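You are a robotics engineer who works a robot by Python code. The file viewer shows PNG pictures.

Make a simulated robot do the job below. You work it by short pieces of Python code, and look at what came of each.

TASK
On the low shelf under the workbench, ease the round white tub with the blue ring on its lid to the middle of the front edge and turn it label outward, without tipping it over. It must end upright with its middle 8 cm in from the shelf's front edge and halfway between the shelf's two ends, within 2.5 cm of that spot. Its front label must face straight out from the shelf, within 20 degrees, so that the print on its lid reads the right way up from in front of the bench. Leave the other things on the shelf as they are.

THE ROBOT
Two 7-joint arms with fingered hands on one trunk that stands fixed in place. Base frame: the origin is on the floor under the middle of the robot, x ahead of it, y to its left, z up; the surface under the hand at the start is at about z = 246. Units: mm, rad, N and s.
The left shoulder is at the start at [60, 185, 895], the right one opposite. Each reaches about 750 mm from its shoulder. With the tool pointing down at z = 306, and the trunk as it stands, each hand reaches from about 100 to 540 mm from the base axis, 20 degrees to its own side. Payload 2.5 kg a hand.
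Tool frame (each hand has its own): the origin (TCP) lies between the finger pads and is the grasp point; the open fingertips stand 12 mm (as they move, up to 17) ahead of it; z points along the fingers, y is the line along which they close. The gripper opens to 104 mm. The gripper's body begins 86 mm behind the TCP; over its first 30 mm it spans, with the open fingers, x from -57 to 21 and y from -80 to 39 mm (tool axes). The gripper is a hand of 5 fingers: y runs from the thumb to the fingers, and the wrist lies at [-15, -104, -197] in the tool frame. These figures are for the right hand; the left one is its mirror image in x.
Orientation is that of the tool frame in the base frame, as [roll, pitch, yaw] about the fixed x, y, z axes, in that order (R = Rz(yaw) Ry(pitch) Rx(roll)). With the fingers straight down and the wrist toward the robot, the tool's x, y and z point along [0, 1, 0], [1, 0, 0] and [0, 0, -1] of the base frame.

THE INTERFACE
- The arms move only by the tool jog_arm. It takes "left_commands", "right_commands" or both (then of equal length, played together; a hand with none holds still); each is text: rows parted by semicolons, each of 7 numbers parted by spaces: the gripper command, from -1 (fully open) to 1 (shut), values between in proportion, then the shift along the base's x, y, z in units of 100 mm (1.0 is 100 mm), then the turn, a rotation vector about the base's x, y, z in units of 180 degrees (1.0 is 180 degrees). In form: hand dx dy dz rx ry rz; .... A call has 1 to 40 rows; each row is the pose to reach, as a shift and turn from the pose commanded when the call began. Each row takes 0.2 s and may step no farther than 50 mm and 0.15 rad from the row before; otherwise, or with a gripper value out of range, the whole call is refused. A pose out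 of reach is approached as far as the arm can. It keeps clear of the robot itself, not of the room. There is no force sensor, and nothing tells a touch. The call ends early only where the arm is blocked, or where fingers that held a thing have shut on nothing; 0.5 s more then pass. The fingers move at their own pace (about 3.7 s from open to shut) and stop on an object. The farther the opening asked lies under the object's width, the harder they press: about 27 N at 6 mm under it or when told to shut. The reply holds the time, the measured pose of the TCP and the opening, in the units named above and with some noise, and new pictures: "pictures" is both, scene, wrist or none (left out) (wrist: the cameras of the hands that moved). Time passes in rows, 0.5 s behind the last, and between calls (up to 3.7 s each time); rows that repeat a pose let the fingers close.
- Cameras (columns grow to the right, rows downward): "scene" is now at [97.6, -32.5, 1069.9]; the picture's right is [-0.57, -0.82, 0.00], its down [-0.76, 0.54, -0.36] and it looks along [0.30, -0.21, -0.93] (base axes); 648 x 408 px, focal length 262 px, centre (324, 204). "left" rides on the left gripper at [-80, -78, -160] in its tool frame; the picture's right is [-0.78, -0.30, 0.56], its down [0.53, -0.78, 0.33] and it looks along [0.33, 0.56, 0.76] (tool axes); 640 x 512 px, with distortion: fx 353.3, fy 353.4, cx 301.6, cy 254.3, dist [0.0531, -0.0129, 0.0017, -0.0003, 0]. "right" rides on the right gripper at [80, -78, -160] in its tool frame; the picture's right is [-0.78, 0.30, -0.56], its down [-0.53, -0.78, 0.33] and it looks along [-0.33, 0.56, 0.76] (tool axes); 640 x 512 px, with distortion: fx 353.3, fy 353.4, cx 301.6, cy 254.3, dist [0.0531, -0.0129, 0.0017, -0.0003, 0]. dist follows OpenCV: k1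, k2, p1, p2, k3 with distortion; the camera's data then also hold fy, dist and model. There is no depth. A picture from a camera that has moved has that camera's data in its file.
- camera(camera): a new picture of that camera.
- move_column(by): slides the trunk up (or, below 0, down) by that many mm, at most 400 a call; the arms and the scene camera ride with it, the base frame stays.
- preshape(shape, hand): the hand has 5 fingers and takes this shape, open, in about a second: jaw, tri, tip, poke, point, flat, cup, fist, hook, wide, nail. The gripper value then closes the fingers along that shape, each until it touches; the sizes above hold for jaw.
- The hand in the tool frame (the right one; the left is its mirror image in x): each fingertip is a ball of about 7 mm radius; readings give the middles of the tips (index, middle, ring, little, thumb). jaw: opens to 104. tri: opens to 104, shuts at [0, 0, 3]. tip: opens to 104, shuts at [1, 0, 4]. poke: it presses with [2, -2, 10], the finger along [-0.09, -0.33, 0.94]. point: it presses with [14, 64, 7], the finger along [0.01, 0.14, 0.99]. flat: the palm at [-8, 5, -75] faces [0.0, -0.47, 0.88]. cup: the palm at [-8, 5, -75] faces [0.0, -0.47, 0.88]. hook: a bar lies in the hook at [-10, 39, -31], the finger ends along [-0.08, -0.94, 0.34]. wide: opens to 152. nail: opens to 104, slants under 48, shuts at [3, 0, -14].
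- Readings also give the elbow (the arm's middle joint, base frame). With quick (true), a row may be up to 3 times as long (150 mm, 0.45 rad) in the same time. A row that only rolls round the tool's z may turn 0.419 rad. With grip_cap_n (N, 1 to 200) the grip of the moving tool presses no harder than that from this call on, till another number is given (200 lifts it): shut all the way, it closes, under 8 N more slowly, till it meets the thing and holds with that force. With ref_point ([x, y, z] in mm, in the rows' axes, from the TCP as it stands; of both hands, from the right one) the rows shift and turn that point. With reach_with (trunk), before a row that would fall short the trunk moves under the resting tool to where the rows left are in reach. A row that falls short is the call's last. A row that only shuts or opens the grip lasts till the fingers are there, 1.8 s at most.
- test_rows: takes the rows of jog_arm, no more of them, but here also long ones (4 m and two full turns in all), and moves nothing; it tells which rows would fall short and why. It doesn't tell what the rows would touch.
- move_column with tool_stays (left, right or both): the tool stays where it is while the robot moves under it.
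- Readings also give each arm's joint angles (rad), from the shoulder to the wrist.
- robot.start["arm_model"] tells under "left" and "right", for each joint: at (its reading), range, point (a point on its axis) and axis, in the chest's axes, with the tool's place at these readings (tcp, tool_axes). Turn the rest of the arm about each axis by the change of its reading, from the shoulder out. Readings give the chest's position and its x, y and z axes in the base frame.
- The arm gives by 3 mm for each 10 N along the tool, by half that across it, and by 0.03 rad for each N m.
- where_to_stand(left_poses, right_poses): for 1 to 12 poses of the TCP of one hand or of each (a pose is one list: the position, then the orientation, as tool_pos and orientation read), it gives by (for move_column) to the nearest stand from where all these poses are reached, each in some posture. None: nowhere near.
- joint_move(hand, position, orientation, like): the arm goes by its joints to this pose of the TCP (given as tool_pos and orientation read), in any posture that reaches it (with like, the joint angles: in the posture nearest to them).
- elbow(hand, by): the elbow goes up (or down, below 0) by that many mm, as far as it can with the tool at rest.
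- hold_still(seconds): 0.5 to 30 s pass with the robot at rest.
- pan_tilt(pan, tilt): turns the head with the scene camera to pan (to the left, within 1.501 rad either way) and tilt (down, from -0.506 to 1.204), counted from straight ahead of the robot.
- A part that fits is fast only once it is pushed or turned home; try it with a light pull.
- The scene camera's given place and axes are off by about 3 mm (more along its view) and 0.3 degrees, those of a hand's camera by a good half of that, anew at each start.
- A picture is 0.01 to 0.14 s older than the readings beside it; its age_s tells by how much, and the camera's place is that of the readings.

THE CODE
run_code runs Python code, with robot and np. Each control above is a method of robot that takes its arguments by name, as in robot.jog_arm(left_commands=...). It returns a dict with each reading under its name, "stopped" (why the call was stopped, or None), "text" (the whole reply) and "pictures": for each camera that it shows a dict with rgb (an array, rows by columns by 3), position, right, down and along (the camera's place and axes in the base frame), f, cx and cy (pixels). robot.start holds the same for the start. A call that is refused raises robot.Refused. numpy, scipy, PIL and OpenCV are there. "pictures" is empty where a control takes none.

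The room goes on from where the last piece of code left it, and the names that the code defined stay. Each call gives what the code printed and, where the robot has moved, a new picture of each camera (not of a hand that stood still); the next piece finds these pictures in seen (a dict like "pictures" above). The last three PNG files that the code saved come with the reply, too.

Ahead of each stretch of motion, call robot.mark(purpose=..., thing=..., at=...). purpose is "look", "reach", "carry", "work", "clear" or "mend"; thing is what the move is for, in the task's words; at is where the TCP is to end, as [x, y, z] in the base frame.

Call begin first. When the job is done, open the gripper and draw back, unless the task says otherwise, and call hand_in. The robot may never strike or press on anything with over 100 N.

Request:
begin()

```text
The code runs in /workdir/runs/start0.
clock: 0.0
left_tool_pos: [355.7, 139.0, 515.2]
left_orientation: [-3.141, -0.001, 1.571]
left_opening: 103.8
left_shape: jaw
left_fingertips: [[-6.4, 58.4, 2.8], [11.1, 59.1, 4.0], [27.9, 59.7, 0.5], [42.9, 56.5, -18.0], [0.4, -59.4, 2.0]]
left_joint angles: [-0.178, 0.333, -0.339, 2.239, -0.035, -1.367, 0.476]
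left_elbow: [31.6, 265.9, 640.3]
right_tool_pos: [340.0, -175.2, 595.9]
right_orientation: [-3.14, 0.001, 1.572]
right_opening: 103.5
right_shape: jaw
right_fingertips: [[6.4, 57.3, 3.0], [-11.2, 59.1, 4.5], [-27.9, 59.3, 0.0], [-42.8, 56.8, -18.6], [0.2, -58.6, 1.8]]
right_joint angles: [-0.079, 0.579, -0.234, 2.512, 0.25, -1.641, 0.592]
right_elbow: [62.0, -329.0, 666.7]
trunk travel left (down, up): [-450.0, 400.0]
chest position: [1.1, 1.5, 895.0]
chest axes: [[1.0, 0.0, -0.0017], [0.0, 1.0, 0.0003], [0.0017, -0.0003, 1.0]]
head pan, tilt: [-0.611, 1.201]
at 0 s; pictures: scene, right, left
```

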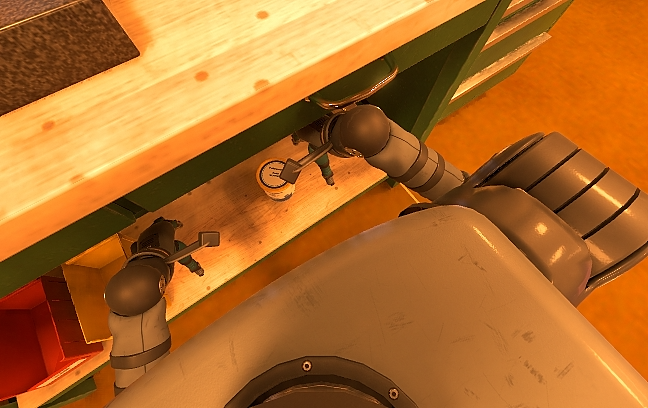

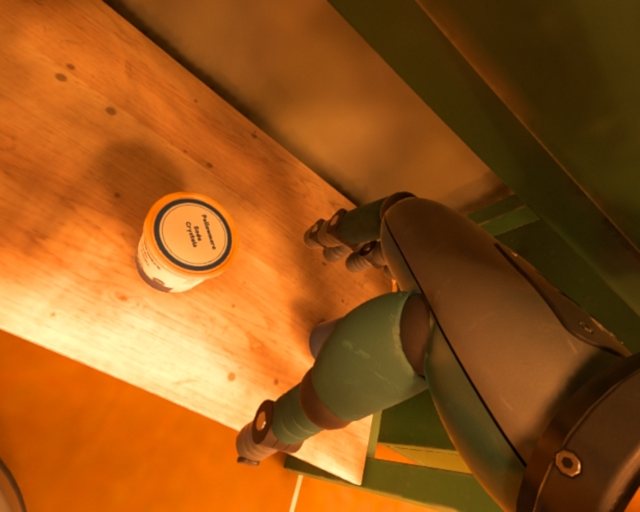

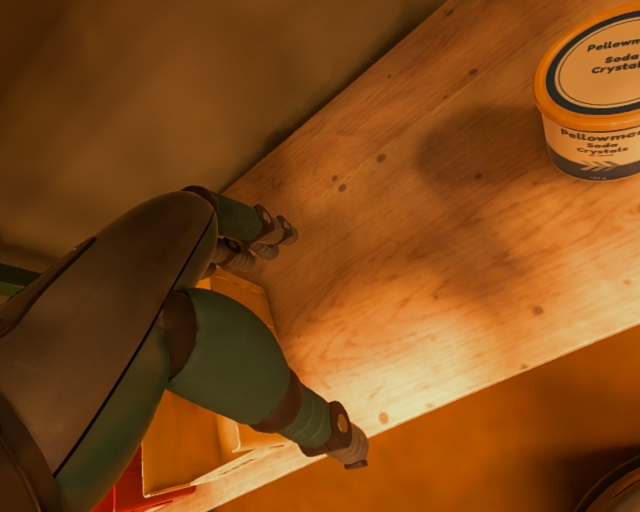

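```python
import numpy as np, cv2
from PIL import Image
S=robot.start
print(S.keys())
for k,p in S['pictures'].items():
    print(k,{a:(b if a!='rgb' else b.shape) for a,b in p.items()})
    Image.fromarray(p['rgb']).resize((p['rgb'].shape[1]*2,p['rgb'].shape[0]*2),Image.LANCZOS).save(f'{k}0.png')
print(S['arm_model'])
print(S['text'])
```

```text
dict_keys(['stopped', 'text', 'clock', 'left_tool_pos', 'left_orientation', 'left_opening', 'left_shape', 'left_fingertips', 'left_joint angles', 'left_elbow', 'right_tool_pos', 'right_orientation', 'right_opening', 'right_shape', 'right_fingertips', 'right_joint angles', 'right_elbow', 'trunk travel left (down, up)', 'chest position', 'chest axes', 'head pan, tilt', 'pictures', 'arm_model'])
scene {'position': array([  97.6,  -32.5, 1069.9]), 'right': array([-5.741e-01, -8.188e-01,  7.000e-04]), 'down': array([-0.7638,  0.5352, -0.3608]), 'along': array([ 0.2951, -0.2077, -0.9326]), 'f': 262.4, 'cx': 324.0, 'cy': 204.0, 'age_s': 0.019, 'rgb': (408, 648, 3)}
right {'position': array([261.7, -96.4, 755.2]), 'right': array([ 0.2985, -0.7756,  0.5561]), 'down': array([-0.7764, -0.5362, -0.331 ]), 'along': array([ 0.5549, -0.333 , -0.7622]), 'f': 353.3, 'cx': 301.6, 'cy': 254.3, 'fy': 353.4, 'dist': array([ 0.0531, -0.0129,  0.0017, -0.0003,  0.    ]), 'model': 'radial', 'age_s': 0.048, 'rgb': (512, 640, 3)}
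left {'position': array([277.9,  58.2, 674.2]), 'right': array([-0.2972, -0.7759, -0.5565]), 'down': array([-0.7772,  0.5351, -0.3311]), 'along': array([ 0.5547,  0.334 , -0.7621]), 'f': 353.3, 'cx': 301.6, 'cy': 254.3, 'fy': 353.4, 'dist': array([ 0.0531, -0.0129,  0.0017, -0.0003,  0.    ]), 'model': 'radial', 'age_s': 0.042, 'rgb': (512, 640, 3)}
{'left': {'at': [-0.17733, 0.33336, -0.33894, 2.23961, -0.03491, -1.36659, 0.47682], 'range': [[-1.15192, 2.96706], [-0.40143, 2.56563], [-2.56563, 2.56563], [0.03491, 2.51327], [-2.86234, 2.86234], [-2.00713, 2.00713], [-3.00197, 3.00197]], 'point': [[58.4, 125.1, 0.0], [58.4, 185.3, 0.0], [45.1, 211.8, -75.4], [32.1, 267.3, -256.7], [107.4, 231.9, -245.0], [248.8, 154.0, -181.9], [282.1, 153.9, -225.7]], 'axis': [[0.0, -1.0, 0.0003], [0.9846, -0.0001, -0.1746], [0.165, -0.3268, 0.9306], [-0.3812, -0.8913, -0.2455], [-0.816, 0.4492, -0.3639], [-0.3658, -0.8886, -0.2767], [-0.6038, 0.0003, 0.7971]], 'slides': [False, False, False, False, False, False, False], 'tcp': [353.8, 138.9, -378.8], 'tool_axes': [[-0.0001, 1.0, -0.0004], [1.0, 0.0001, 0.0025], [0.0025, -0.0004, -1.0]]}, 'right': {'at': [-0.07941, 0.5798, -0.23353, 2.5124, 0.24923, -1.64131, 0.59149], 'range': [[-1.15192, 2.96706], [-0.40143, 2.56563], [-2.56563, 2.56563], [0.03491, 2.51327], [-2.86234, 2.86234], [-2.00713, 2.00713], [-3.00197, 3.00197]], 'point': [[58.4, -124.5, 0.1], [58.4, -184.7, 0.1], [53.2, -229.1, -67.4], [60.1, -328.8, -229.1], [125.3, -286.7, -196.8], [232.4, -190.1, -100.5], [265.5, -190.1, -144.4]], 'axis': [[0.0, -1.0, 0.0003], [-0.997, 0.0, 0.0775], [-0.0649, -0.5481, -0.8339], [0.2721, -0.8137, 0.5137], [0.6175, 0.5571, 0.5553], [0.4458, -0.8295, 0.3364], [0.6029, 0.0004, -0.7978]], 'slides': [False, False, False, False, False, False, False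], 'tcp': [337.1, -175.0, -297.6], 'tool_axes': [[-0.0011, 1.0, -0.0003], [1.0, 0.0011, 0.0014], [0.0014, -0.0003, -1.0]]}}
clock: 0.0
left_tool_pos: [355.7, 139.0, 515.2]
left_orientation: [-3.141, -0.001, 1.571]
left_opening: 103.8
left_shape: jaw
left_fingertips: [[-6.4, 58.4, 2.8], [11.1, 59.1, 4.0], [27.9, 59.7, 0.5], [42.9, 56.5, -18.0], [0.4, -59.4, 2.0]]
left_joint angles: [-0.178, 0.333, -0.339, 2.239, -0.035, -1.367, 0.476]
left_elbow: [31.6, 265.9, 640.3]
right_tool_pos: [340.0, -175.2, 595.9]
right_orientation: [-3.14, 0.001, 1.572]
right_opening: 103.5
right_shape: jaw
right_fingertips: [[6.4, 57.3, 3.0], [-11.2, 59.1, 4.5], [-27.9, 59.3, 0.0], [-42.8, 56.8, -18.6], [0.2, -58.6, 1.8]]
right_joint angles: [-0.079, 0.579, -0.234, 2.512, 0.25, -1.641, 0.592]
right_elbow: [62.0, -329.0, 666.7]
trunk travel left (down, up): [-450.0, 400.0]
chest position: [1.1, 1.5, 895.0]
chest axes: [[1.0, 0.0, -0.0017], [0.0, 1.0, 0.0003], [0.0017, -0.0003, 1.0]]
head pan, tilt: [-0.611, 1.201]
at 0 s; pictures: scene0.png, right0.png, left0.png
```

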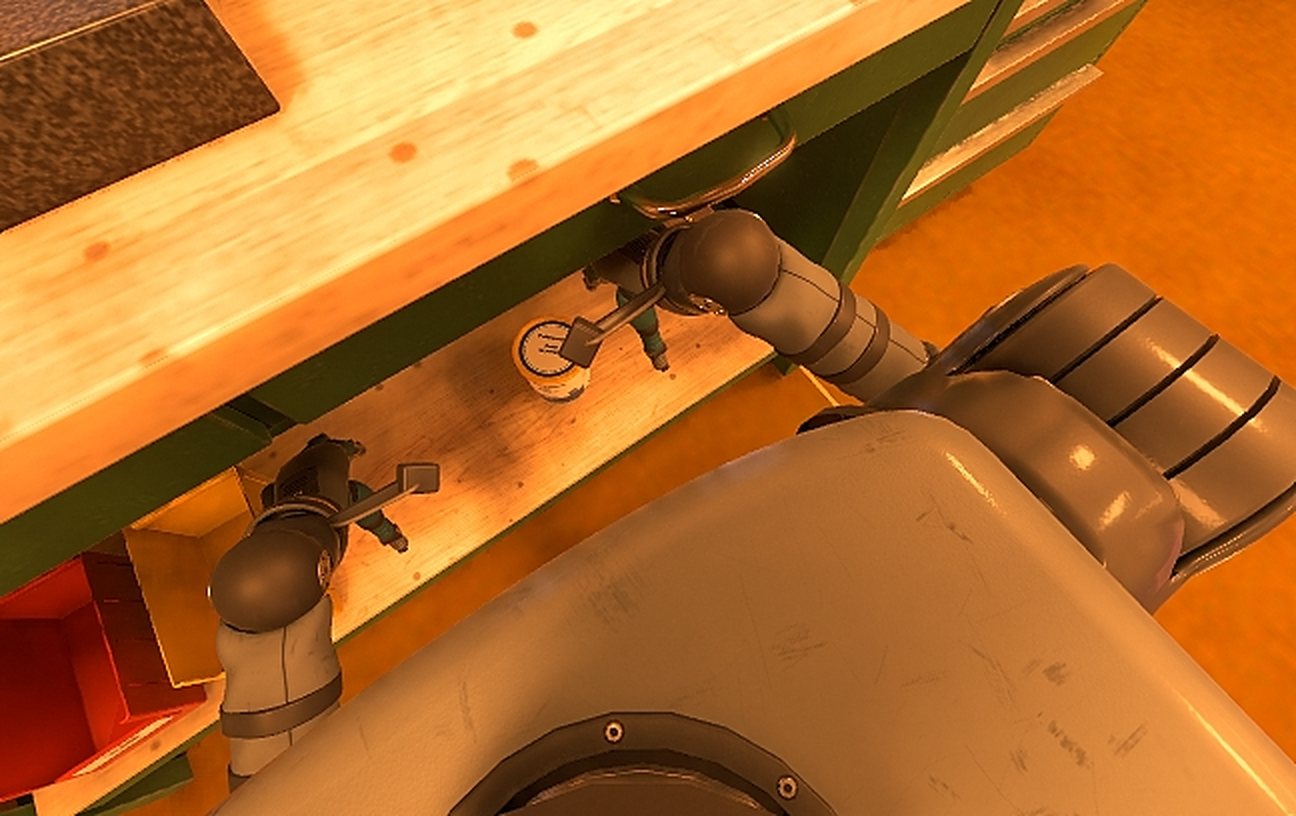

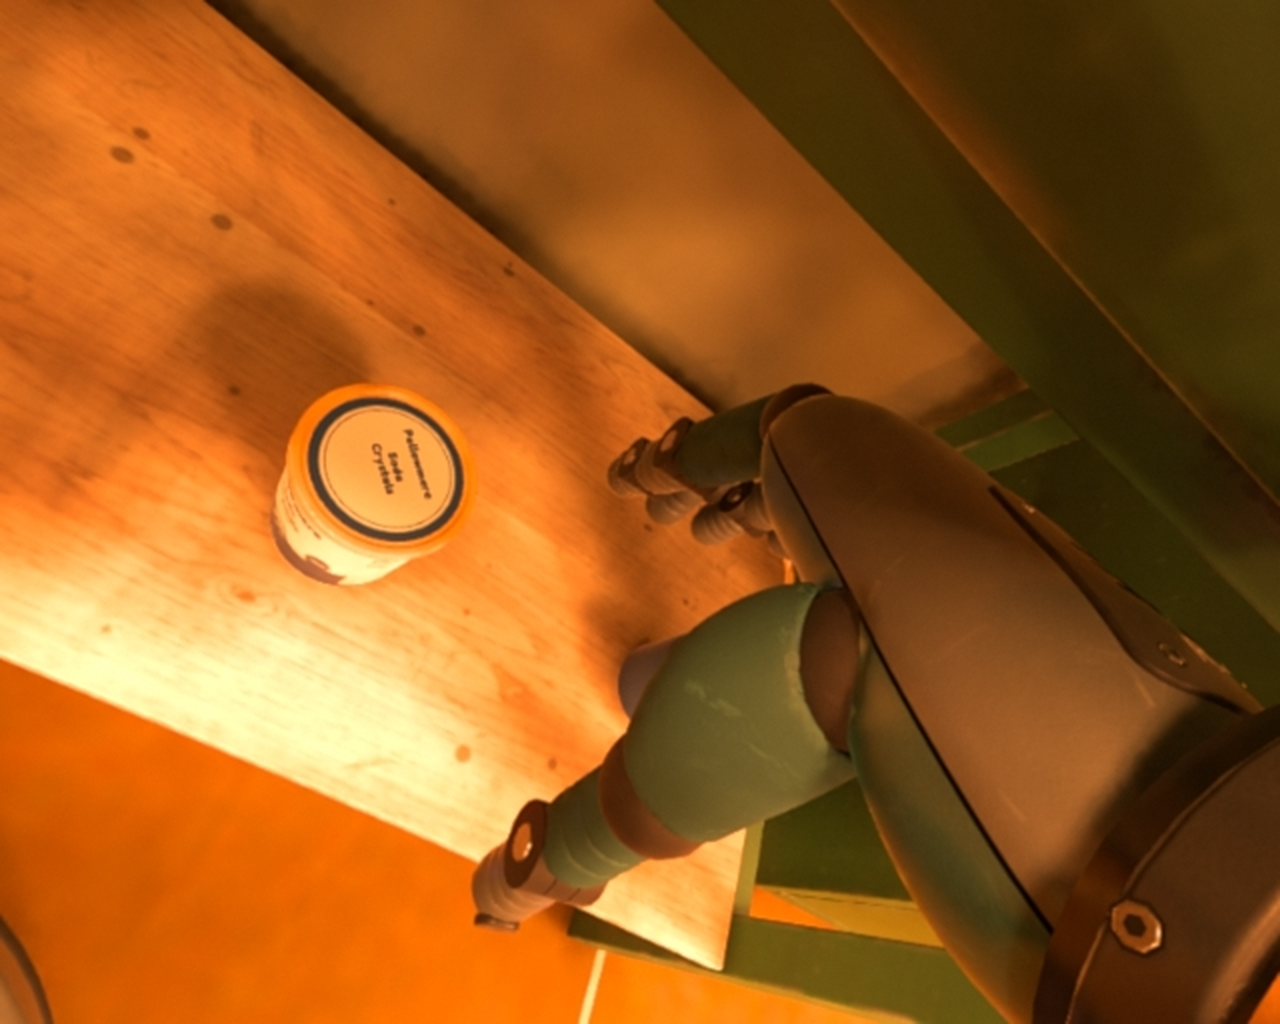

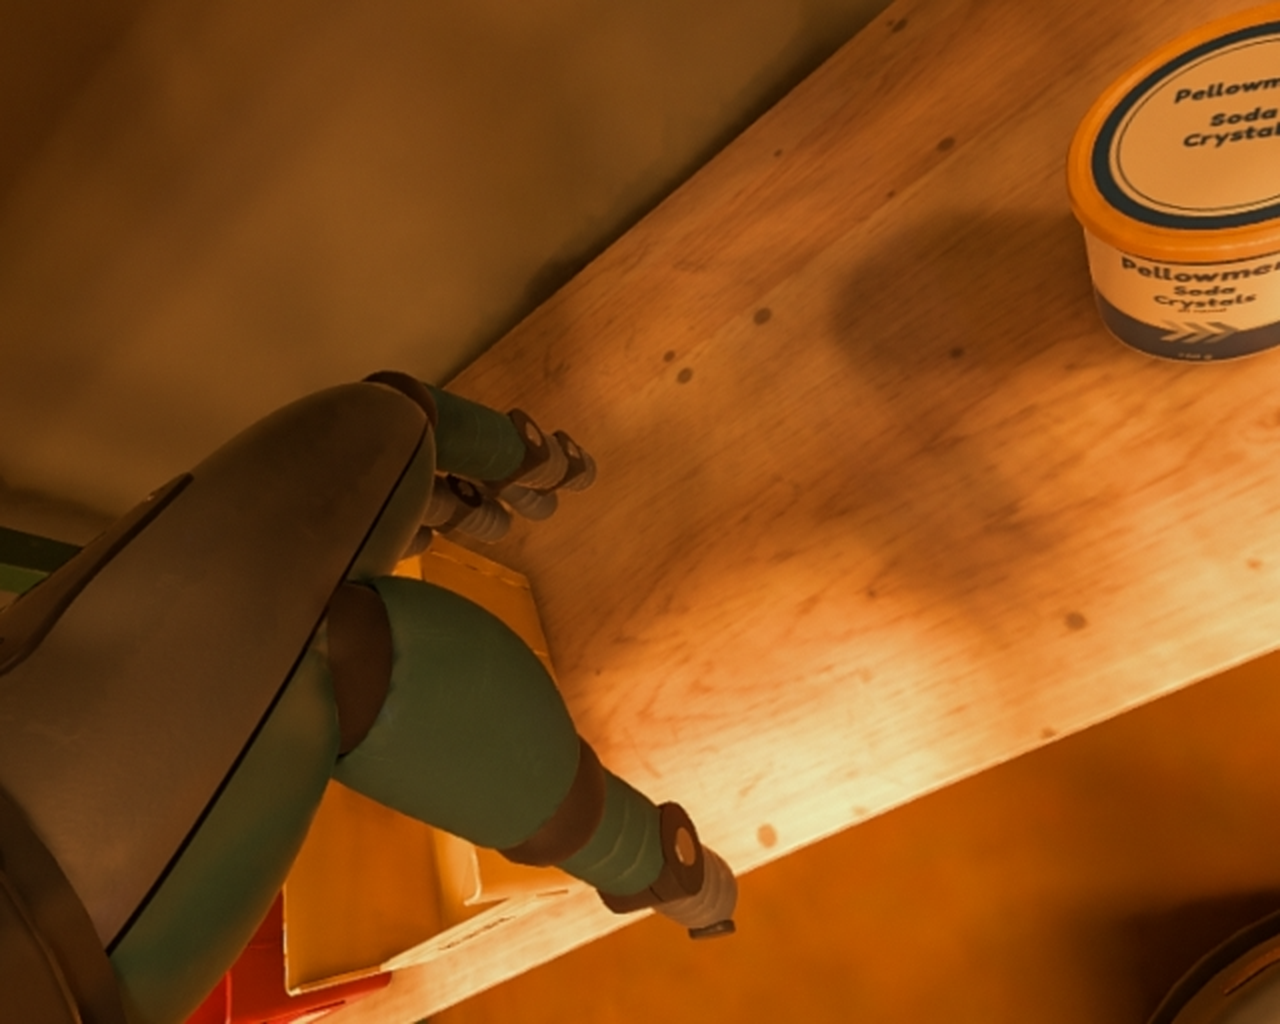

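```python
def Kd(p):
    K=np.array([[p['f'],0,p['cx']],[0,p.get('fy',p['f']),p['cy']],[0,0,1.]])
    d=np.array(p.get('dist',np.zeros(5)),float)
    return K,d
def Rc(p): return np.array([p['right'],p['down'],p['along']],float)
def ray(p,u,v):
    K,d=Kd(p)
    n=cv2.undistortPoints(np.array([[[u,v]]],float),K,d)[0,0]
    r=Rc(p).T@np.array([n[0],n[1],1.]); return np.array(p['position'],float), r/np.linalg.norm(r)
def onz(p,u,v,z):
    o,r=ray(p,u,v); return o+r*(z-o[2])/r[2]
def proj(p,P):
    P=np.atleast_2d(np.array(P,float)); K,d=Kd(p)
    c=(P-np.array(p['position']))@Rc(p).T
    x=c[:,0]/c[:,2];y=c[:,1]/c[:,2];r2=x*x+y*y
    rad=1+d[0]*r2+d[1]*r2**2+d[4]*r2**3
    xd=x*rad+2*d[2]*x*y+d[3]*(r2+2*x*x); yd=y*rad+d[2]*(r2+2*y*y)+2*d[3]*x*y
    uv=np.stack([K[0,0]*xd+K[0,2],K[1,1]*yd+K[1,2]],1)
    uv[(c[:,2]<=1)|(r2>3.5)]=-1e4
    return uv
def tri(obs):
    A=np.zeros((3,3));b=np.zeros(3);rs=[]
    for p,u,v in obs:
        o,r=ray(p,u,v);M=np.eye(3)-np.outer(r,r);A+=M;b+=M@o;rs.append((o,M))
    X=np.linalg.solve(A,b); return X,[round(float(np.linalg.norm(M@(X-o))),1) for o,M in rs]
def top(p,z,xr,yr,s=1.):
    xs=np.arange(xr[1],xr[0],-1/s); ys=np.arange(yr[1],yr[0],-1/s)
    X,Y=np.meshgrid(xs,ys,indexing='ij')
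    uv=proj(p,np.stack([X.ravel(),Y.ravel(),np.full(X.size,z)],1)).astype(np.float32)
    return cv2.remap(p['rgb'],uv[:,0].reshape(X.shape),uv[:,1].reshape(X.shape),cv2.INTER_CUBIC)
P0=S['pictures'];sc,R0,L0=P0['scene'],P0['right'],P0['left']
h=lambda u,v:(u/2-.25,v/2-.25)
for a,b in [((141,133),(670,356)),((122,154),(684,375)),((221,221),(762,316)),((419,329),(946,144)),((234,390),(957,352)),((392,201),(778,152))]:
    print(tri([(R0,*h(*a)),(L0,*h(*b))]))
for n,p,pts in [('R',R0,[(0,657),(240,762),(470,860),(722,968),(745,830),(205,0),(700,405)]),('L',L0,[(1279,646),(740,876),(420,1020),(893,0),(445,385)]),('S',sc,[(340,640),(770,355),(40,815),(200,735),(580,270)])]:
    for q in pts: print(n,q,onz(p,*h(*q),246).round(1))
print('Soda',tri([(R0,*h(396,467)),(L0,*h(1243,117)),(sc,*h(550,345))]))
ims=[top(p,246,(150,800),(-650,750),0.9) for p in (sc,R0,L0)]
for i,im in enumerate(ims): Image.fromarray(im).save(f't{i}.png')
```

```text
(array([679.05198342, 142.03430538, 243.61334485]), [1.4, 1.4])
(array([654.1686975 , 139.35909799, 242.3013393 ]), [1.8, 1.8])
(array([653.63839104,  66.18695512, 244.81015949]), [1.4, 1.4])
(array([677.97372206, -93.53332718, 248.08002293]), [0.6, 0.6])
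(array([534.63010926, -15.97200425, 245.26499609]), [0.7, 0.7])
(array([782.217456  , -13.1454499 , 247.89060182]), [1.5, 1.5])
R (0, 657) [321.6 -17.2 246. ]
R (240, 762) [ 319.8 -153.3  246. ]
R (470, 860) [ 321.2 -319.6  246. ]
R (722, 968) [ 326.1 -558.9  246. ]
R (745, 830) [ 431.1 -558.2  246. ]
R (205, 0) [831.9 187.9 246. ]
R (700, 405) [ 828.3 -383.5  246. ]
L (1279, 646) [321.7 -32.2 246. ]
L (740, 876) [319.9 248.1 246. ]
L (420, 1020) [320.1 512.4 246. ]
L (893, 0) [ 837.6 -142.2  246. ]
L (445, 385) [837.3 364.  246. ]
S (340, 640) [320.6 352.  246. ]
S (770, 355) [ 318.4 -448.1  246. ]
S (40, 815) [348.4 752.9 246. ]
S (200, 735) [318.6 554.7 246. ]
S (580, 270) [ 659.9 -270.6  246. ]
Soda (array([ 491.04260542, -128.60819955,  356.13406033]), [2.6, 1.2, 3.8])
at 0 s; pictures: t0.png, t1.png, t2.png
```

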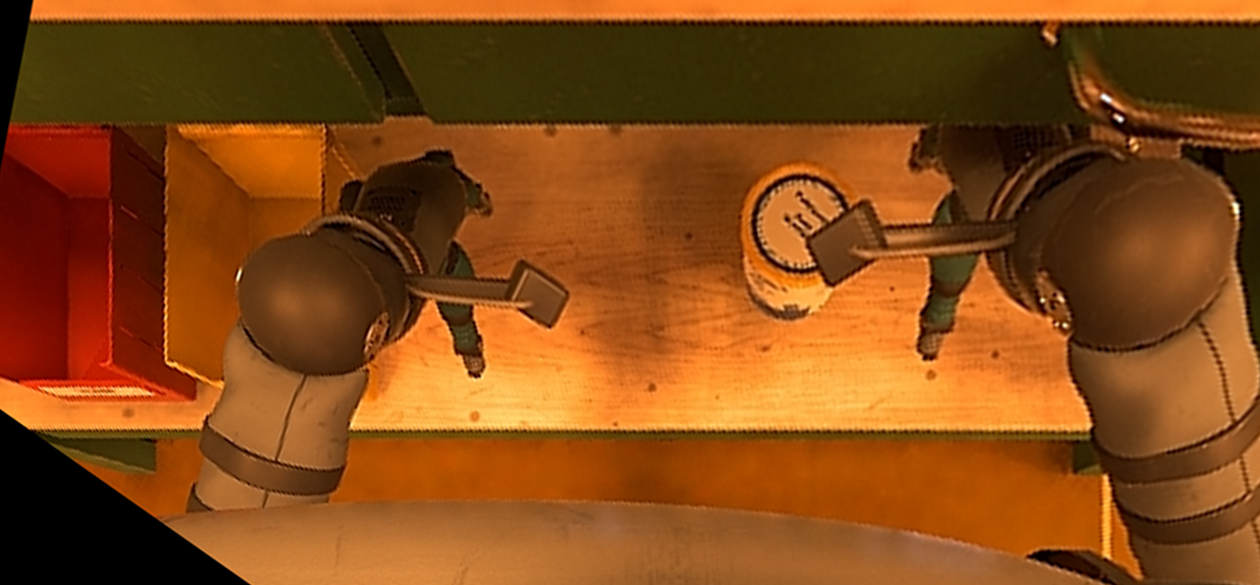

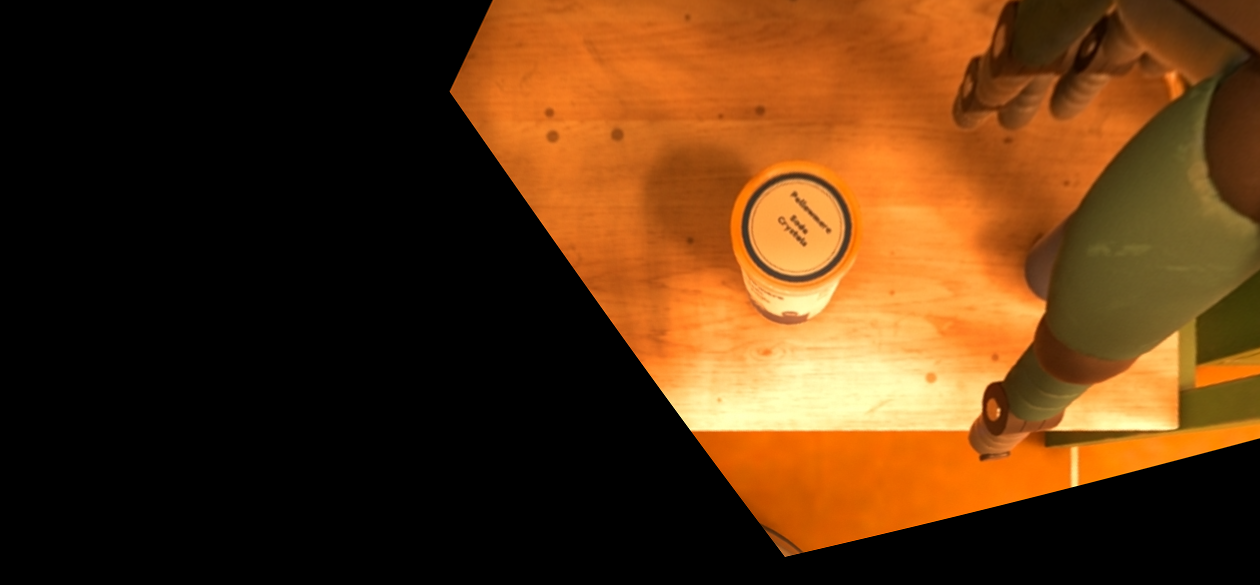

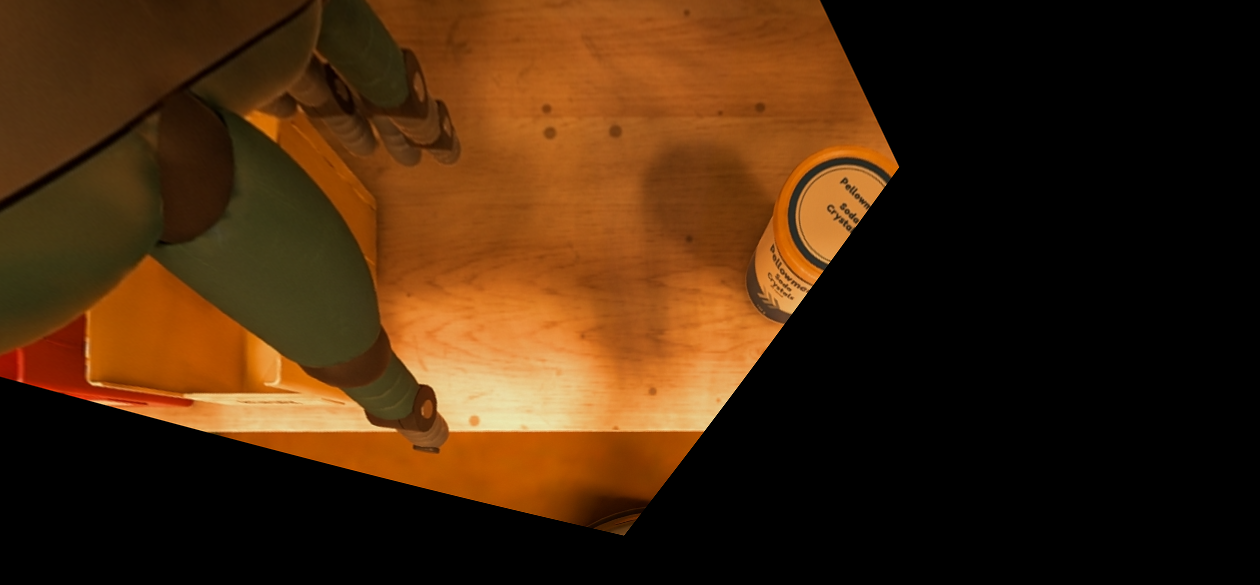

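```python
robot.mark(purpose="look",thing="the shelf's left end",at=S['right_tool_pos'])
r=robot.pan_tilt(pan=0.2,tilt=1.15)
print(r['text'])
sc1=r['pictures']['scene']
print({a:b for a,b in sc1.items() if a!='rgb'})
def up(p,name,s=2,box=None):
    im=Image.fromarray(p['rgb'] if isinstance(p,dict) else p)
    if box: im=im.crop(box)
    im.resize((int(im.width*s),int(im.height*s)),Image.LANCZOS).save(name)
up(sc1,'s1.png')
Image.fromarray(top(sc1,246,(150,800),(-700,1100),0.8)).save('t0.png')
```

```text
clock: 1.5
left_tool_pos: [356.2, 138.8, 514.9]
left_orientation: [-3.141, -0.001, 1.571]
left_opening: 103.8
left_shape: jaw
left_fingertips: [[-6.4, 58.4, 2.8], [11.1, 59.1, 4.0], [27.9, 59.7, 0.5], [42.9, 56.5, -18.0], [0.4, -59.4, 2.0]]
left_joint angles: [-0.175, 0.332, -0.34, 2.238, -0.035, -1.368, 0.476]
left_elbow: [32.2, 268.7, 641.6]
right_tool_pos: [339.8, -174.8, 595.6]
right_orientation: [-3.139, 0.001, 1.572]
right_opening: 103.5
right_shape: jaw
right_fingertips: [[6.4, 57.3, 3.0], [-11.2, 59.1, 4.5], [-27.9, 59.3, 0.0], [-42.8, 56.8, -18.6], [0.2, -58.6, 1.8]]
right_joint angles: [-0.079, 0.579, -0.236, 2.512, 0.248, -1.642, 0.592]
right_elbow: [62.0, -327.0, 667.8]
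trunk travel left (down, up): [-450.0, 400.0]
chest position: [1.1, 1.5, 895.0]
chest axes: [[1.0, 0.0, -0.0018], [0.0, 1.0, 0.0003], [0.0018, -0.0003, 1.0]]
head pan, tilt: [0.199, 1.15]
{'position': array([ 110.2,   11.4, 1072.7]), 'right': array([ 1.981e-01, -9.802e-01, -6.000e-04]), 'down': array([-0.8957, -0.1807, -0.4063]), 'along': array([ 0.3981,  0.081 , -0.9138]), 'f': 262.4, 'cx': 324.0, 'cy': 204.0, 'age_s': 0.019}
at 2 s; pictures: scene, s1.png, t0.png
```

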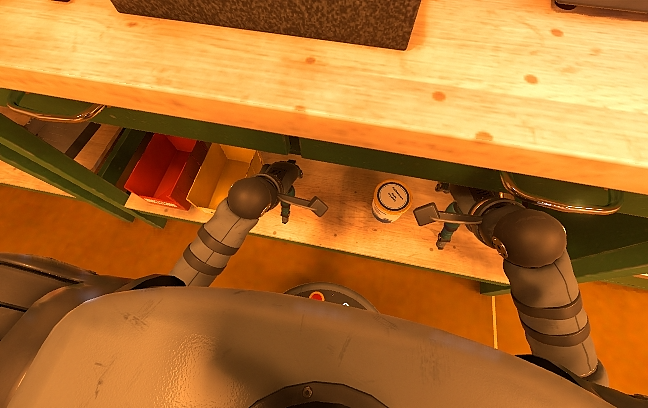

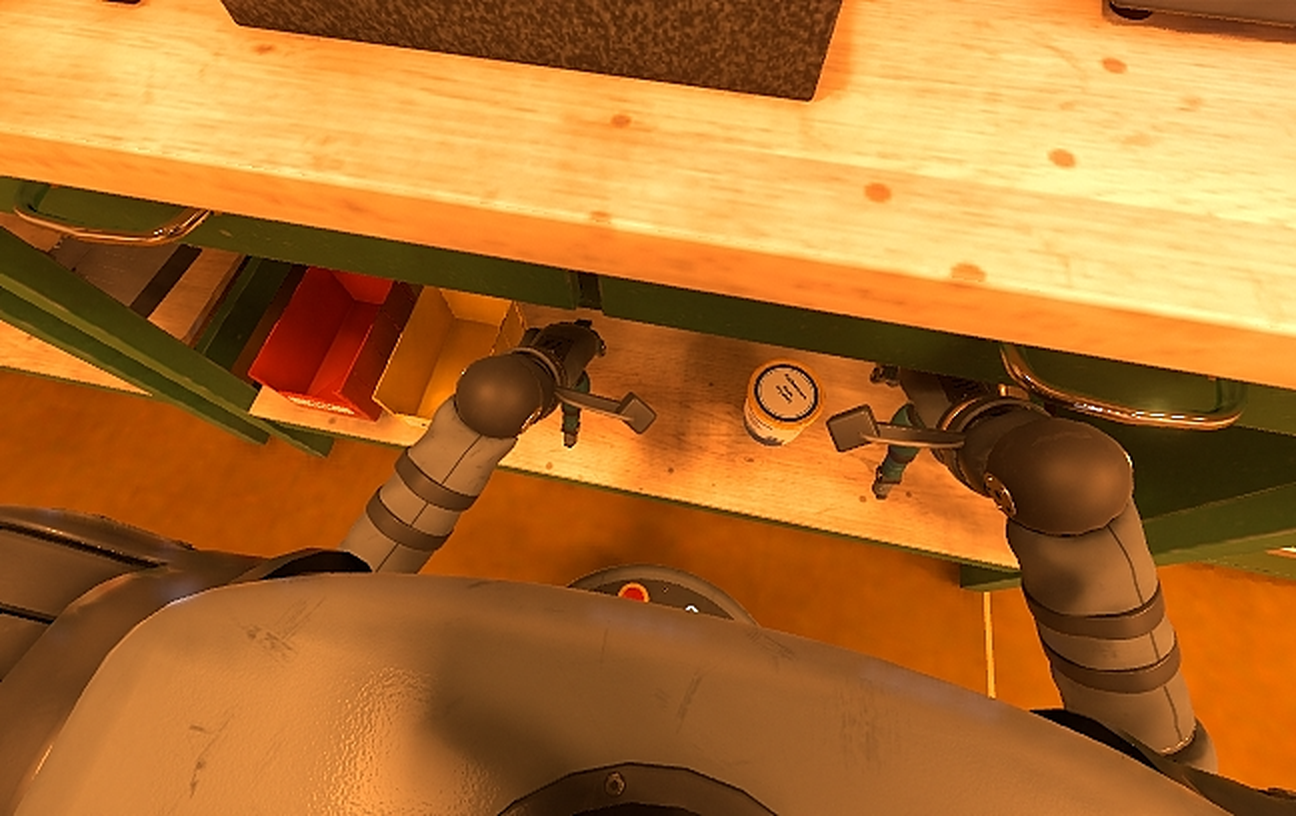

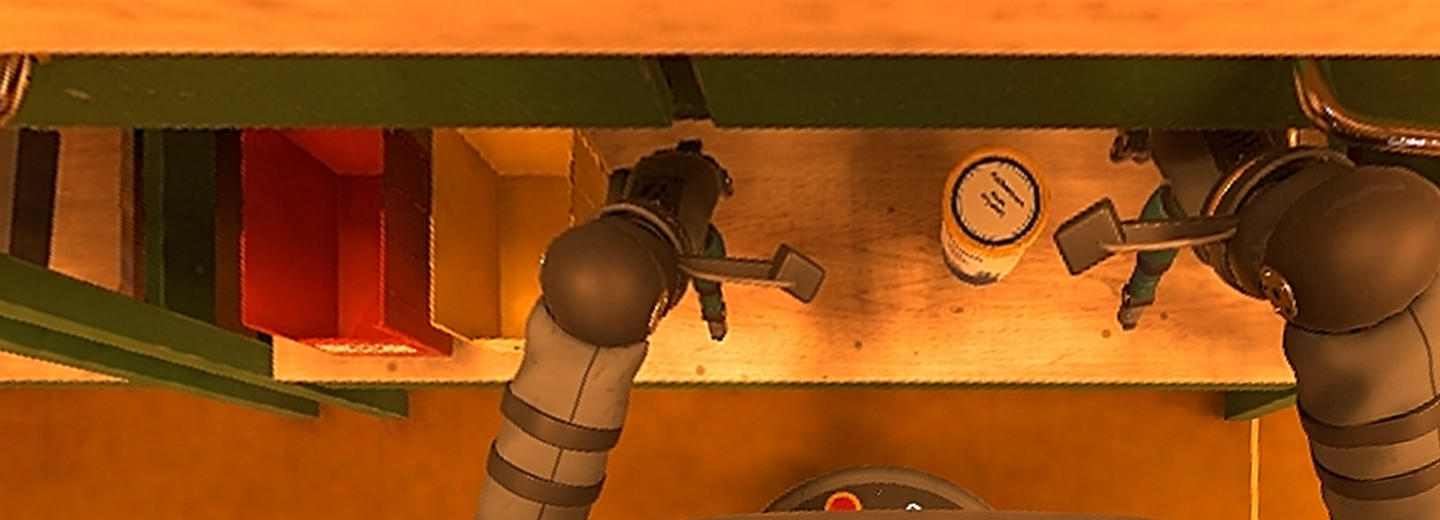

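```python
from scipy.optimize import least_squares
print('left corner',onz(sc1,*h(248,413),246))
print('gap',tri([(sc,*h(300,424)),(sc1,*h(603,316))]))
print('handle end',tri([(sc,*h(615,198)),(sc1,*h(1005,345))]))
print('knot top',tri([(sc,*h(403,152)),(sc1,*h(877,192))]),tri([(sc,*h(96,250)),(sc1,*h(621,120))]),tri([(sc,*h(523,168)),(sc1,*h(968,272))]))
def line_y(obs):
    A=[];b=[]
    for p,u,v in obs:
        o,r=ray(p,u,v); n=np.array([r[2],-r[0]]);n/=np.linalg.norm(n);A.append(n);b.append(n@o[[0,2]])
    return np.linalg.lstsq(np.array(A),np.array(b),rcond=None)[0]
for q in [(655,0),(1030,385),(832,0),(1279,480)]:
    o,r_=ray(R0,*h(*q)); print(q,'slope',r_[2]/r_[0], line_y([(R0,*h(*q)),(sc1,*h(800,348))]))
for q in [(1130,418),(1200,425)]:
    for z in (780,800,820): print('handle',onz(sc1,*h(*q),z).round())
# ring points
def ringpts(p,c0,z,rr=(35,56),n=90):
    from scipy.ndimage import map_coordinates
    g=p['rgb'][...,0].astype(float);out=[]
    for a in np.linspace(0,2*np.pi,n,endpoint=False):
        rs=np.linspace(*rr,60);P=np.stack([c0[0]+rs*np.cos(a),c0[1]+rs*np.sin(a),np.full(60,z)],1);uv=proj(p,P)
        if uv.min()<1 or uv[:,0].max()>g.shape[1]-2 or uv[:,1].max()>g.shape[0]-2: continue
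        v=map_coordinates(g,[uv[:,1],uv[:,0]],order=1);w=np.clip(v.min()+0.35*(v.max()-v.min())-v,0,None)
        out.append((uv*w[:,None]).sum(0)/w.sum())
    return np.array(out)
cams=[R0,L0,sc1];pts=[ringpts(p,(491,-128),356) for p in cams]
def res(x): return np.concatenate([[np.linalg.norm(onz(p,u,v,x[2])[:2]-x[:2])-x[3] for u,v in q] for p,q in zip(cams,pts)])
f=least_squares(res,[491,-128,356,46],loss='soft_l1');print(f.x,np.std(f.fun))
zt=f.x[2];c=f.x[:2]
for p,q in zip(cams,pts):
    g=least_squares(lambda x:[np.linalg.norm(onz(p,u,v,zt)[:2]-x[:2])-x[2] for u,v in q],[*c,46],loss='soft_l1');print(g.x)
Image.fromarray(np.hstack([top(p,zt,(c[0]-70,c[0]+70),(c[1]-70,c[1]+70),3.5) for p in cams])).save('t0.png')
up(L0,'a.png',5,(510,0,640,200));up(R0,'b.png',7,(120,175,260,305))
```

```text
left corner [325.92223079 757.54419442 246.        ]
gap (array([318.09160766,  87.02694841, 749.75212101]), [1.1, 1.1])
handle end (array([ 282.62704236, -139.87748532,  840.74553529]), [0.5, 0.5])
knot top (array([309.80243484, -52.01043526, 898.38256054]), [0.1, 0.1]) (array([332.14566062,  69.79222638, 898.7083385 ]), [0.1, 0.1]) (array([273.13618772, -90.19159116, 897.59119116]), [0.1, 0.1])
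(655, 0) slope -0.4346663338099228 [335.32420828 723.19803531]
(1030, 385) slope -0.43288509989249147 [335.20707543 723.37988231]
(832, 0) slope -0.2957719722504937 [327.18711821 735.83074589]
(1279, 480) slope -0.2725410740567318 [325.99853135 737.67600921]
handle [ 289. -250.  780.]
handle [ 277. -232.  800.]
handle [ 265. -214.  820.]
handle [ 293. -290.  780.]
handle [ 280. -269.  800.]
handle [ 268. -249.  820.]
[ 487.9232773  -125.32686657  356.18344386   44.89110768] 1.7016680370554342
[ 485.90135049 -126.28485209   44.85105789]
[ 487.60271702 -126.3738098    45.46898434]
[ 490.38132911 -123.54565479   45.25880437]
at 2 s; pictures: t0.png, a.png, b.png
```

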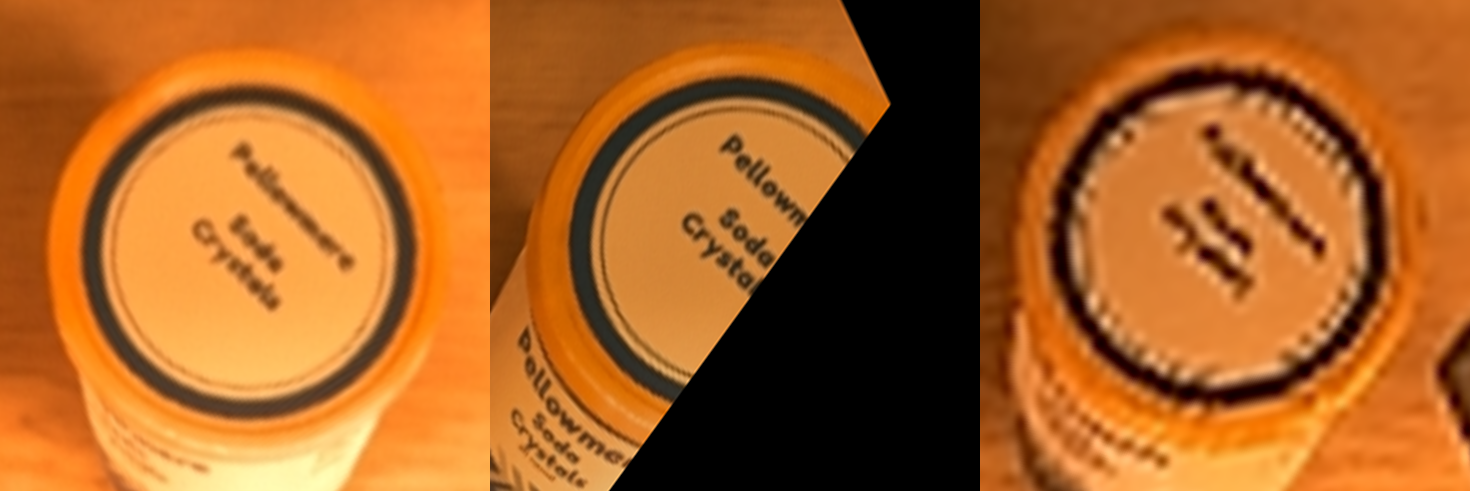

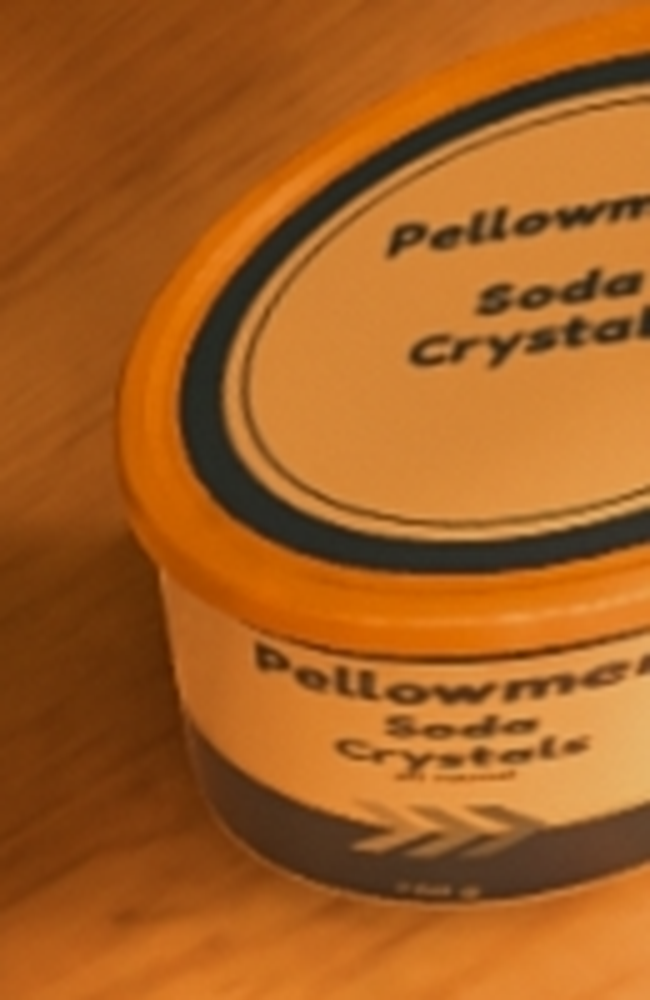

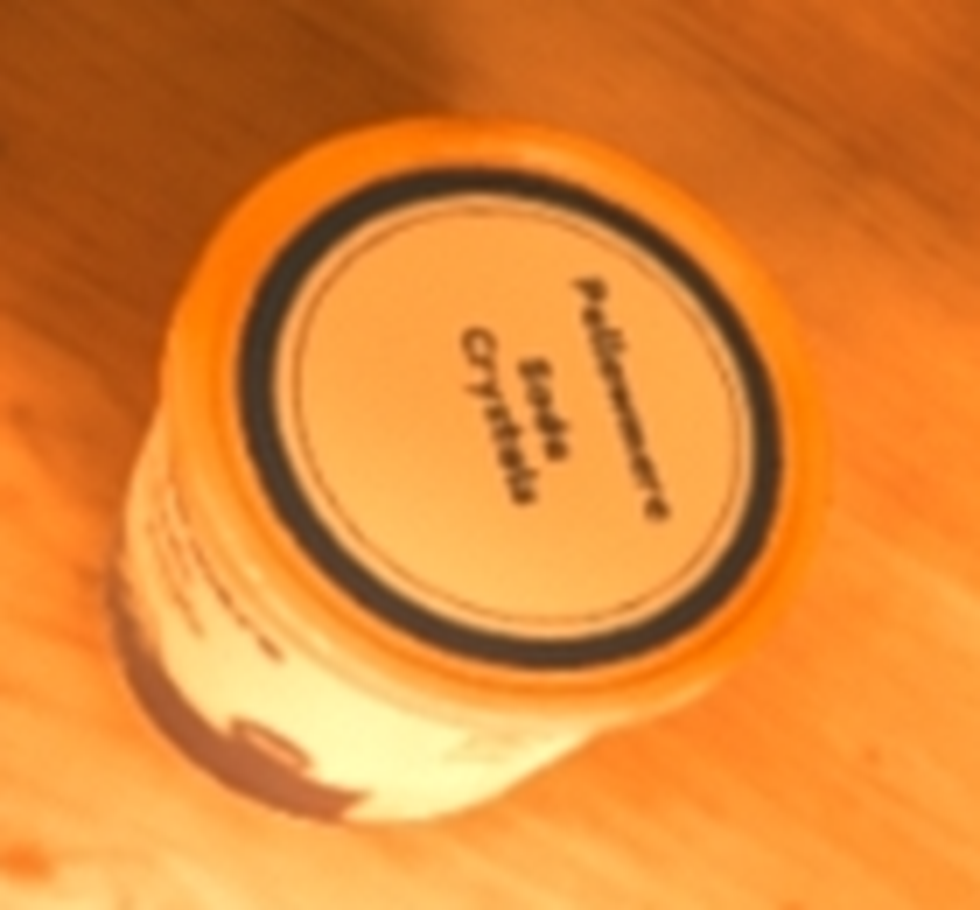

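```python
from scipy.spatial.transform import Rotation as Rot
def fmt(rows): return '; '.join(' '.join(f'{v:.5f}' for v in r) for r in rows)
def row(g,d,yaw=0.): return [g,*(np.array(d,float)/100),0,0,yaw/180]
cur=np.array([340,-175,595.8]);
def bez(P,n,ease=True):
    P=np.array(P,float);t=np.linspace(0,1,400)[:,None]
    C=(1-t)**3*P[0]+3*(1-t)**2*t*P[1]+3*(1-t)*t*t*P[2]+t**3*P[3]
    s=np.r_[0,np.cumsum(np.linalg.norm(np.diff(C,axis=0),axis=1))];u=np.linspace(0,1,n+1)[1:]
    u=(1-np.cos(np.pi*u))/2 if ease else u
    return np.stack([np.interp(u*s[-1],s,C[:,k]) for k in range(3)],1),u
pre=np.array([486,-121.5,392.])
path,u=bez([cur,(333,-172,415),(470,-128,450),pre],14)
for p in path:
    w=p+[-106,-15,199];print(p.round(),'clear',[round(np.hypot(w[0]-a,w[2]-b)-34) for a,b in [(278,798),(320,742),(335,723)]])
rows=[row(-1,p-cur) for p in path]+[row(-1,np.array([487,-121.5,341])-cur)]
for s in np.linspace(0,1,7)[1:]: rows.append(row(-1,np.array([487,-121.5,341])*(1-s)+s*np.array([397,103,341])-cur,43*s))
rows.append(row(-1,np.array([397,103,400])-cur,43))
print(robot.test_rows(right_commands=fmt(rows),left_commands=fmt([row(-1,(0,110*min(1,(i+1)/14),0)) for i in range(len(rows))]))['text'])
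print(robot.where_to_stand(right_poses=[[487,-121.5,341,-3.1416,0,1.571],[397,103,341,-3.1416,0,1.571+.75]])['text'])
```

```text
[ 340. -175.  592.] clear [11, 65, 88]
[ 340. -175.  582.] clear [13, 61, 83]
[ 340. -174.  565.] clear [21, 55, 75]
[ 343. -173.  544.] clear [35, 49, 66]
[ 348. -170.  518.] clear [54, 47, 59]
[ 360. -165.  491.] clear [76, 50, 53]
[ 379. -159.  467.] clear [98, 55, 50]
[ 402. -150.  449.] clear [117, 63, 50]
[ 427. -142.  436.] clear [135, 73, 55]
[ 450. -134.  426.] clear [152, 86, 65]
[ 468. -128.  415.] clear [168, 101, 78]
[ 480. -124.  404.] clear [183, 115, 92]
[ 485. -122.  395.] clear [193, 125, 102]
[ 486. -122.  392.] clear [197, 128, 105]
every row is in reach
left fingertips at the last pose, as now bent (base frame): [[413.0, 243.0, 512.0], [414.0, 260.0, 511.0], [415.0, 277.0, 515.0], [412.0, 292.0, 534.0], [296.0, 249.0, 513.0]]
right fingertips at the last pose, as now bent (base frame): [[434.0, 147.0, 398.0], [446.0, 135.0, 397.0], [458.0, 123.0, 401.0], [467.0, 110.0, 420.0], [352.0, 62.0, 399.0]]
by: -100.0
at 2 s; pictures: scene
```

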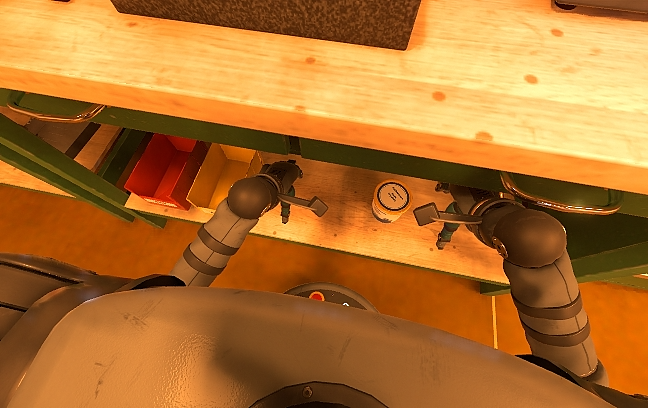

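```python
robot.mark(purpose="reach",thing="the round white tub with the blue ring on its lid",at=[487,-121.5,341])
r=robot.preshape(shape='wide',hand='right');print(r['right_fingertips'],r['right_opening'],r['right_tool_pos'])
r=robot.move_column(by=-100);print(r['text'])
assert r['stopped'] is None
cur=np.array([340,-175,495.8]);assert np.linalg.norm(cur-r['right_tool_pos'])<4
path,u=bez([cur,(365,-166,435),(475,-126,440),pre],10)
r=robot.jog_arm(right_commands=fmt([row(-1,p-cur) for p in path]),left_commands=fmt([row(-1,np.array([0,130,60])*s) for s in u]),pictures='none')
cur=pre.copy();print(r['text'])
```

```text
[[5.8, 82.4, -13.5], [-10.6, 79.9, -11.3], [-27.5, 77.4, -13.1], [-43.7, 71.8, -31.5], [-1.0, -82.8, -13.8]] 150.0 [339.9, -174.8, 595.6]
clock: 4.2
left_tool_pos: [356.2, 138.3, 415.1]
left_orientation: [-3.141, -0.001, 1.571]
left_opening: 103.8
left_shape: jaw
left_fingertips: [[-6.4, 58.4, 2.8], [11.1, 59.1, 4.0], [27.9, 59.7, 0.5], [42.9, 56.5, -18.0], [0.4, -59.4, 2.0]]
left_joint angles: [-0.175, 0.332, -0.339, 2.239, -0.035, -1.37, 0.475]
left_elbow: [34.2, 268.4, 536.3]
right_tool_pos: [339.2, -174.9, 496.7]
right_orientation: [-3.14, 0.001, 1.57]
right_opening: 151.9
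right_shape: wide
right_fingertips: [[5.8, 82.9, -14.3], [-11.2, 83.3, -12.7], [-27.9, 84.2, -16.9], [-45.8, 77.9, -38.2], [-0.2, -82.5, -15.7]]
right_joint angles: [-0.077, 0.581, -0.234, 2.512, 0.251, -1.642, 0.593]
right_elbow: [62.2, -328.0, 565.4]
trunk travel left (down, up): [-350.0, 500.0]
chest position: [1.6, -0.2, 795.3]
chest axes: [[1.0, 0.0, -0.0017], [0.0, 1.0, 0.0003], [0.0017, -0.0003, 1.0]]
head pan, tilt: [0.199, 1.15]
clock: 6.7
left_tool_pos: [355.4, 267.8, 474.7]
left_orientation: [-3.141, -0.001, 1.571]
left_opening: 103.8
left_shape: jaw
left_fingertips: [[-6.4, 58.4, 2.8], [11.1, 59.1, 4.0], [27.9, 59.7, 0.5], [42.9, 56.5, -18.0], [0.4, -59.4, 2.0]]
left_joint angles: [-0.284, 0.653, 0.18, 2.325, 0.538, -1.365, 0.325]
left_elbow: [18.6, 354.0, 583.9]
right_tool_pos: [485.0, -122.4, 391.3]
right_orientation: [-3.139, 0.001, 1.572]
right_opening: 151.9
right_shape: wide
right_fingertips: [[5.8, 82.9, -14.3], [-11.2, 83.3, -12.7], [-27.9, 84.2, -16.9], [-45.8, 77.9, -38.2], [-0.2, -82.5, -15.7]]
right_joint angles: [0.3, 0.283, -0.476, 1.667, 0.084, -1.23, 0.513]
right_elbow: [153.2, -250.2, 552.2]
left joints allow a turn about the tool's z of: [3.84, -1.571]
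right joints allow a turn about the tool's z of: [1.047, -1.92]
trunk travel left (down, up): [-350.0, 500.0]
chest position: [1.9, 0.6, 795.1]
chest axes: [[1.0, 0.0, -0.0025], [0.0, 1.0, -0.0008], [0.0025, 0.0008, 1.0]]
head pan, tilt: [0.199, 1.15]
at 7 s; pictures: scene, right, left
```

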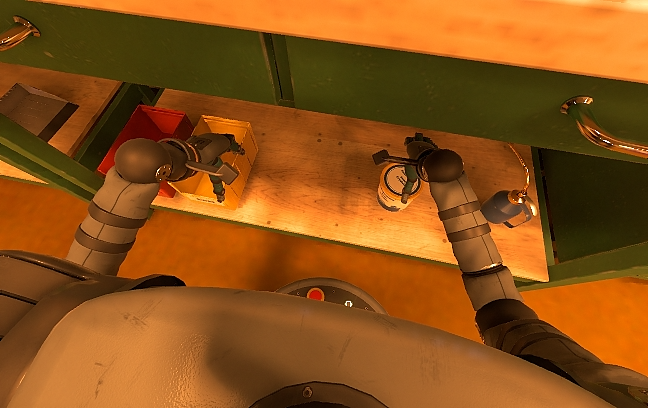

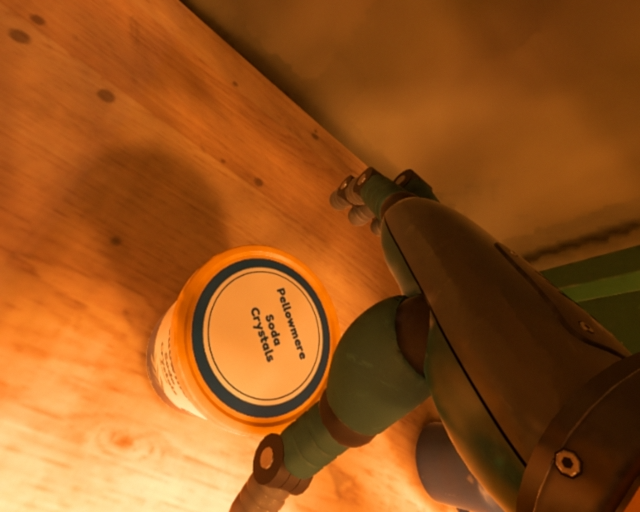

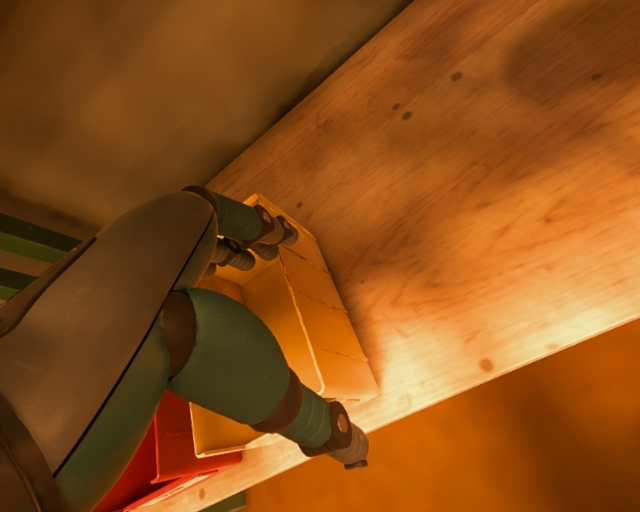

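```python
R1,L1,sc2=seen['right'],seen['left'],seen['scene']
cams=[R0,L0,R1];pts=[ringpts(p,(487,-126),356,rr=(38,52)) for p in cams]
f=least_squares(res,[491,-128,356,46],loss='cauchy');print(f.x,np.median(abs(f.fun)))
zt=f.x[2];c=f.x[:2]
for p,q in zip(cams,pts):
    g=least_squares(lambda x:[np.linalg.norm(onz(p,u,v,zt)[:2]-x[:2])-x[2] for u,v in q],[*c,46],loss='cauchy');print(g.x)
Image.fromarray(top(R1,zt,(c[0]-70,c[0]+70),(c[1]-70,c[1]+70),6)).save('t0.png')
Image.fromarray(top(sc2,246,(250,850),(-700,900),0.9)).save('t1.png')
up(sc2,'a.png',6,(350,110,550,250))
```

```text
[ 485.93894573 -126.04178164  355.9595498    44.90770122] 0.3019989153841536
[ 486.03017494 -126.29973315   44.8749767 ]
[ 487.75763382 -126.50535349   45.48840313]
[ 485.40307691 -125.650272     44.78449942]
at 7 s; pictures: t0.png, t1.png, a.png
```

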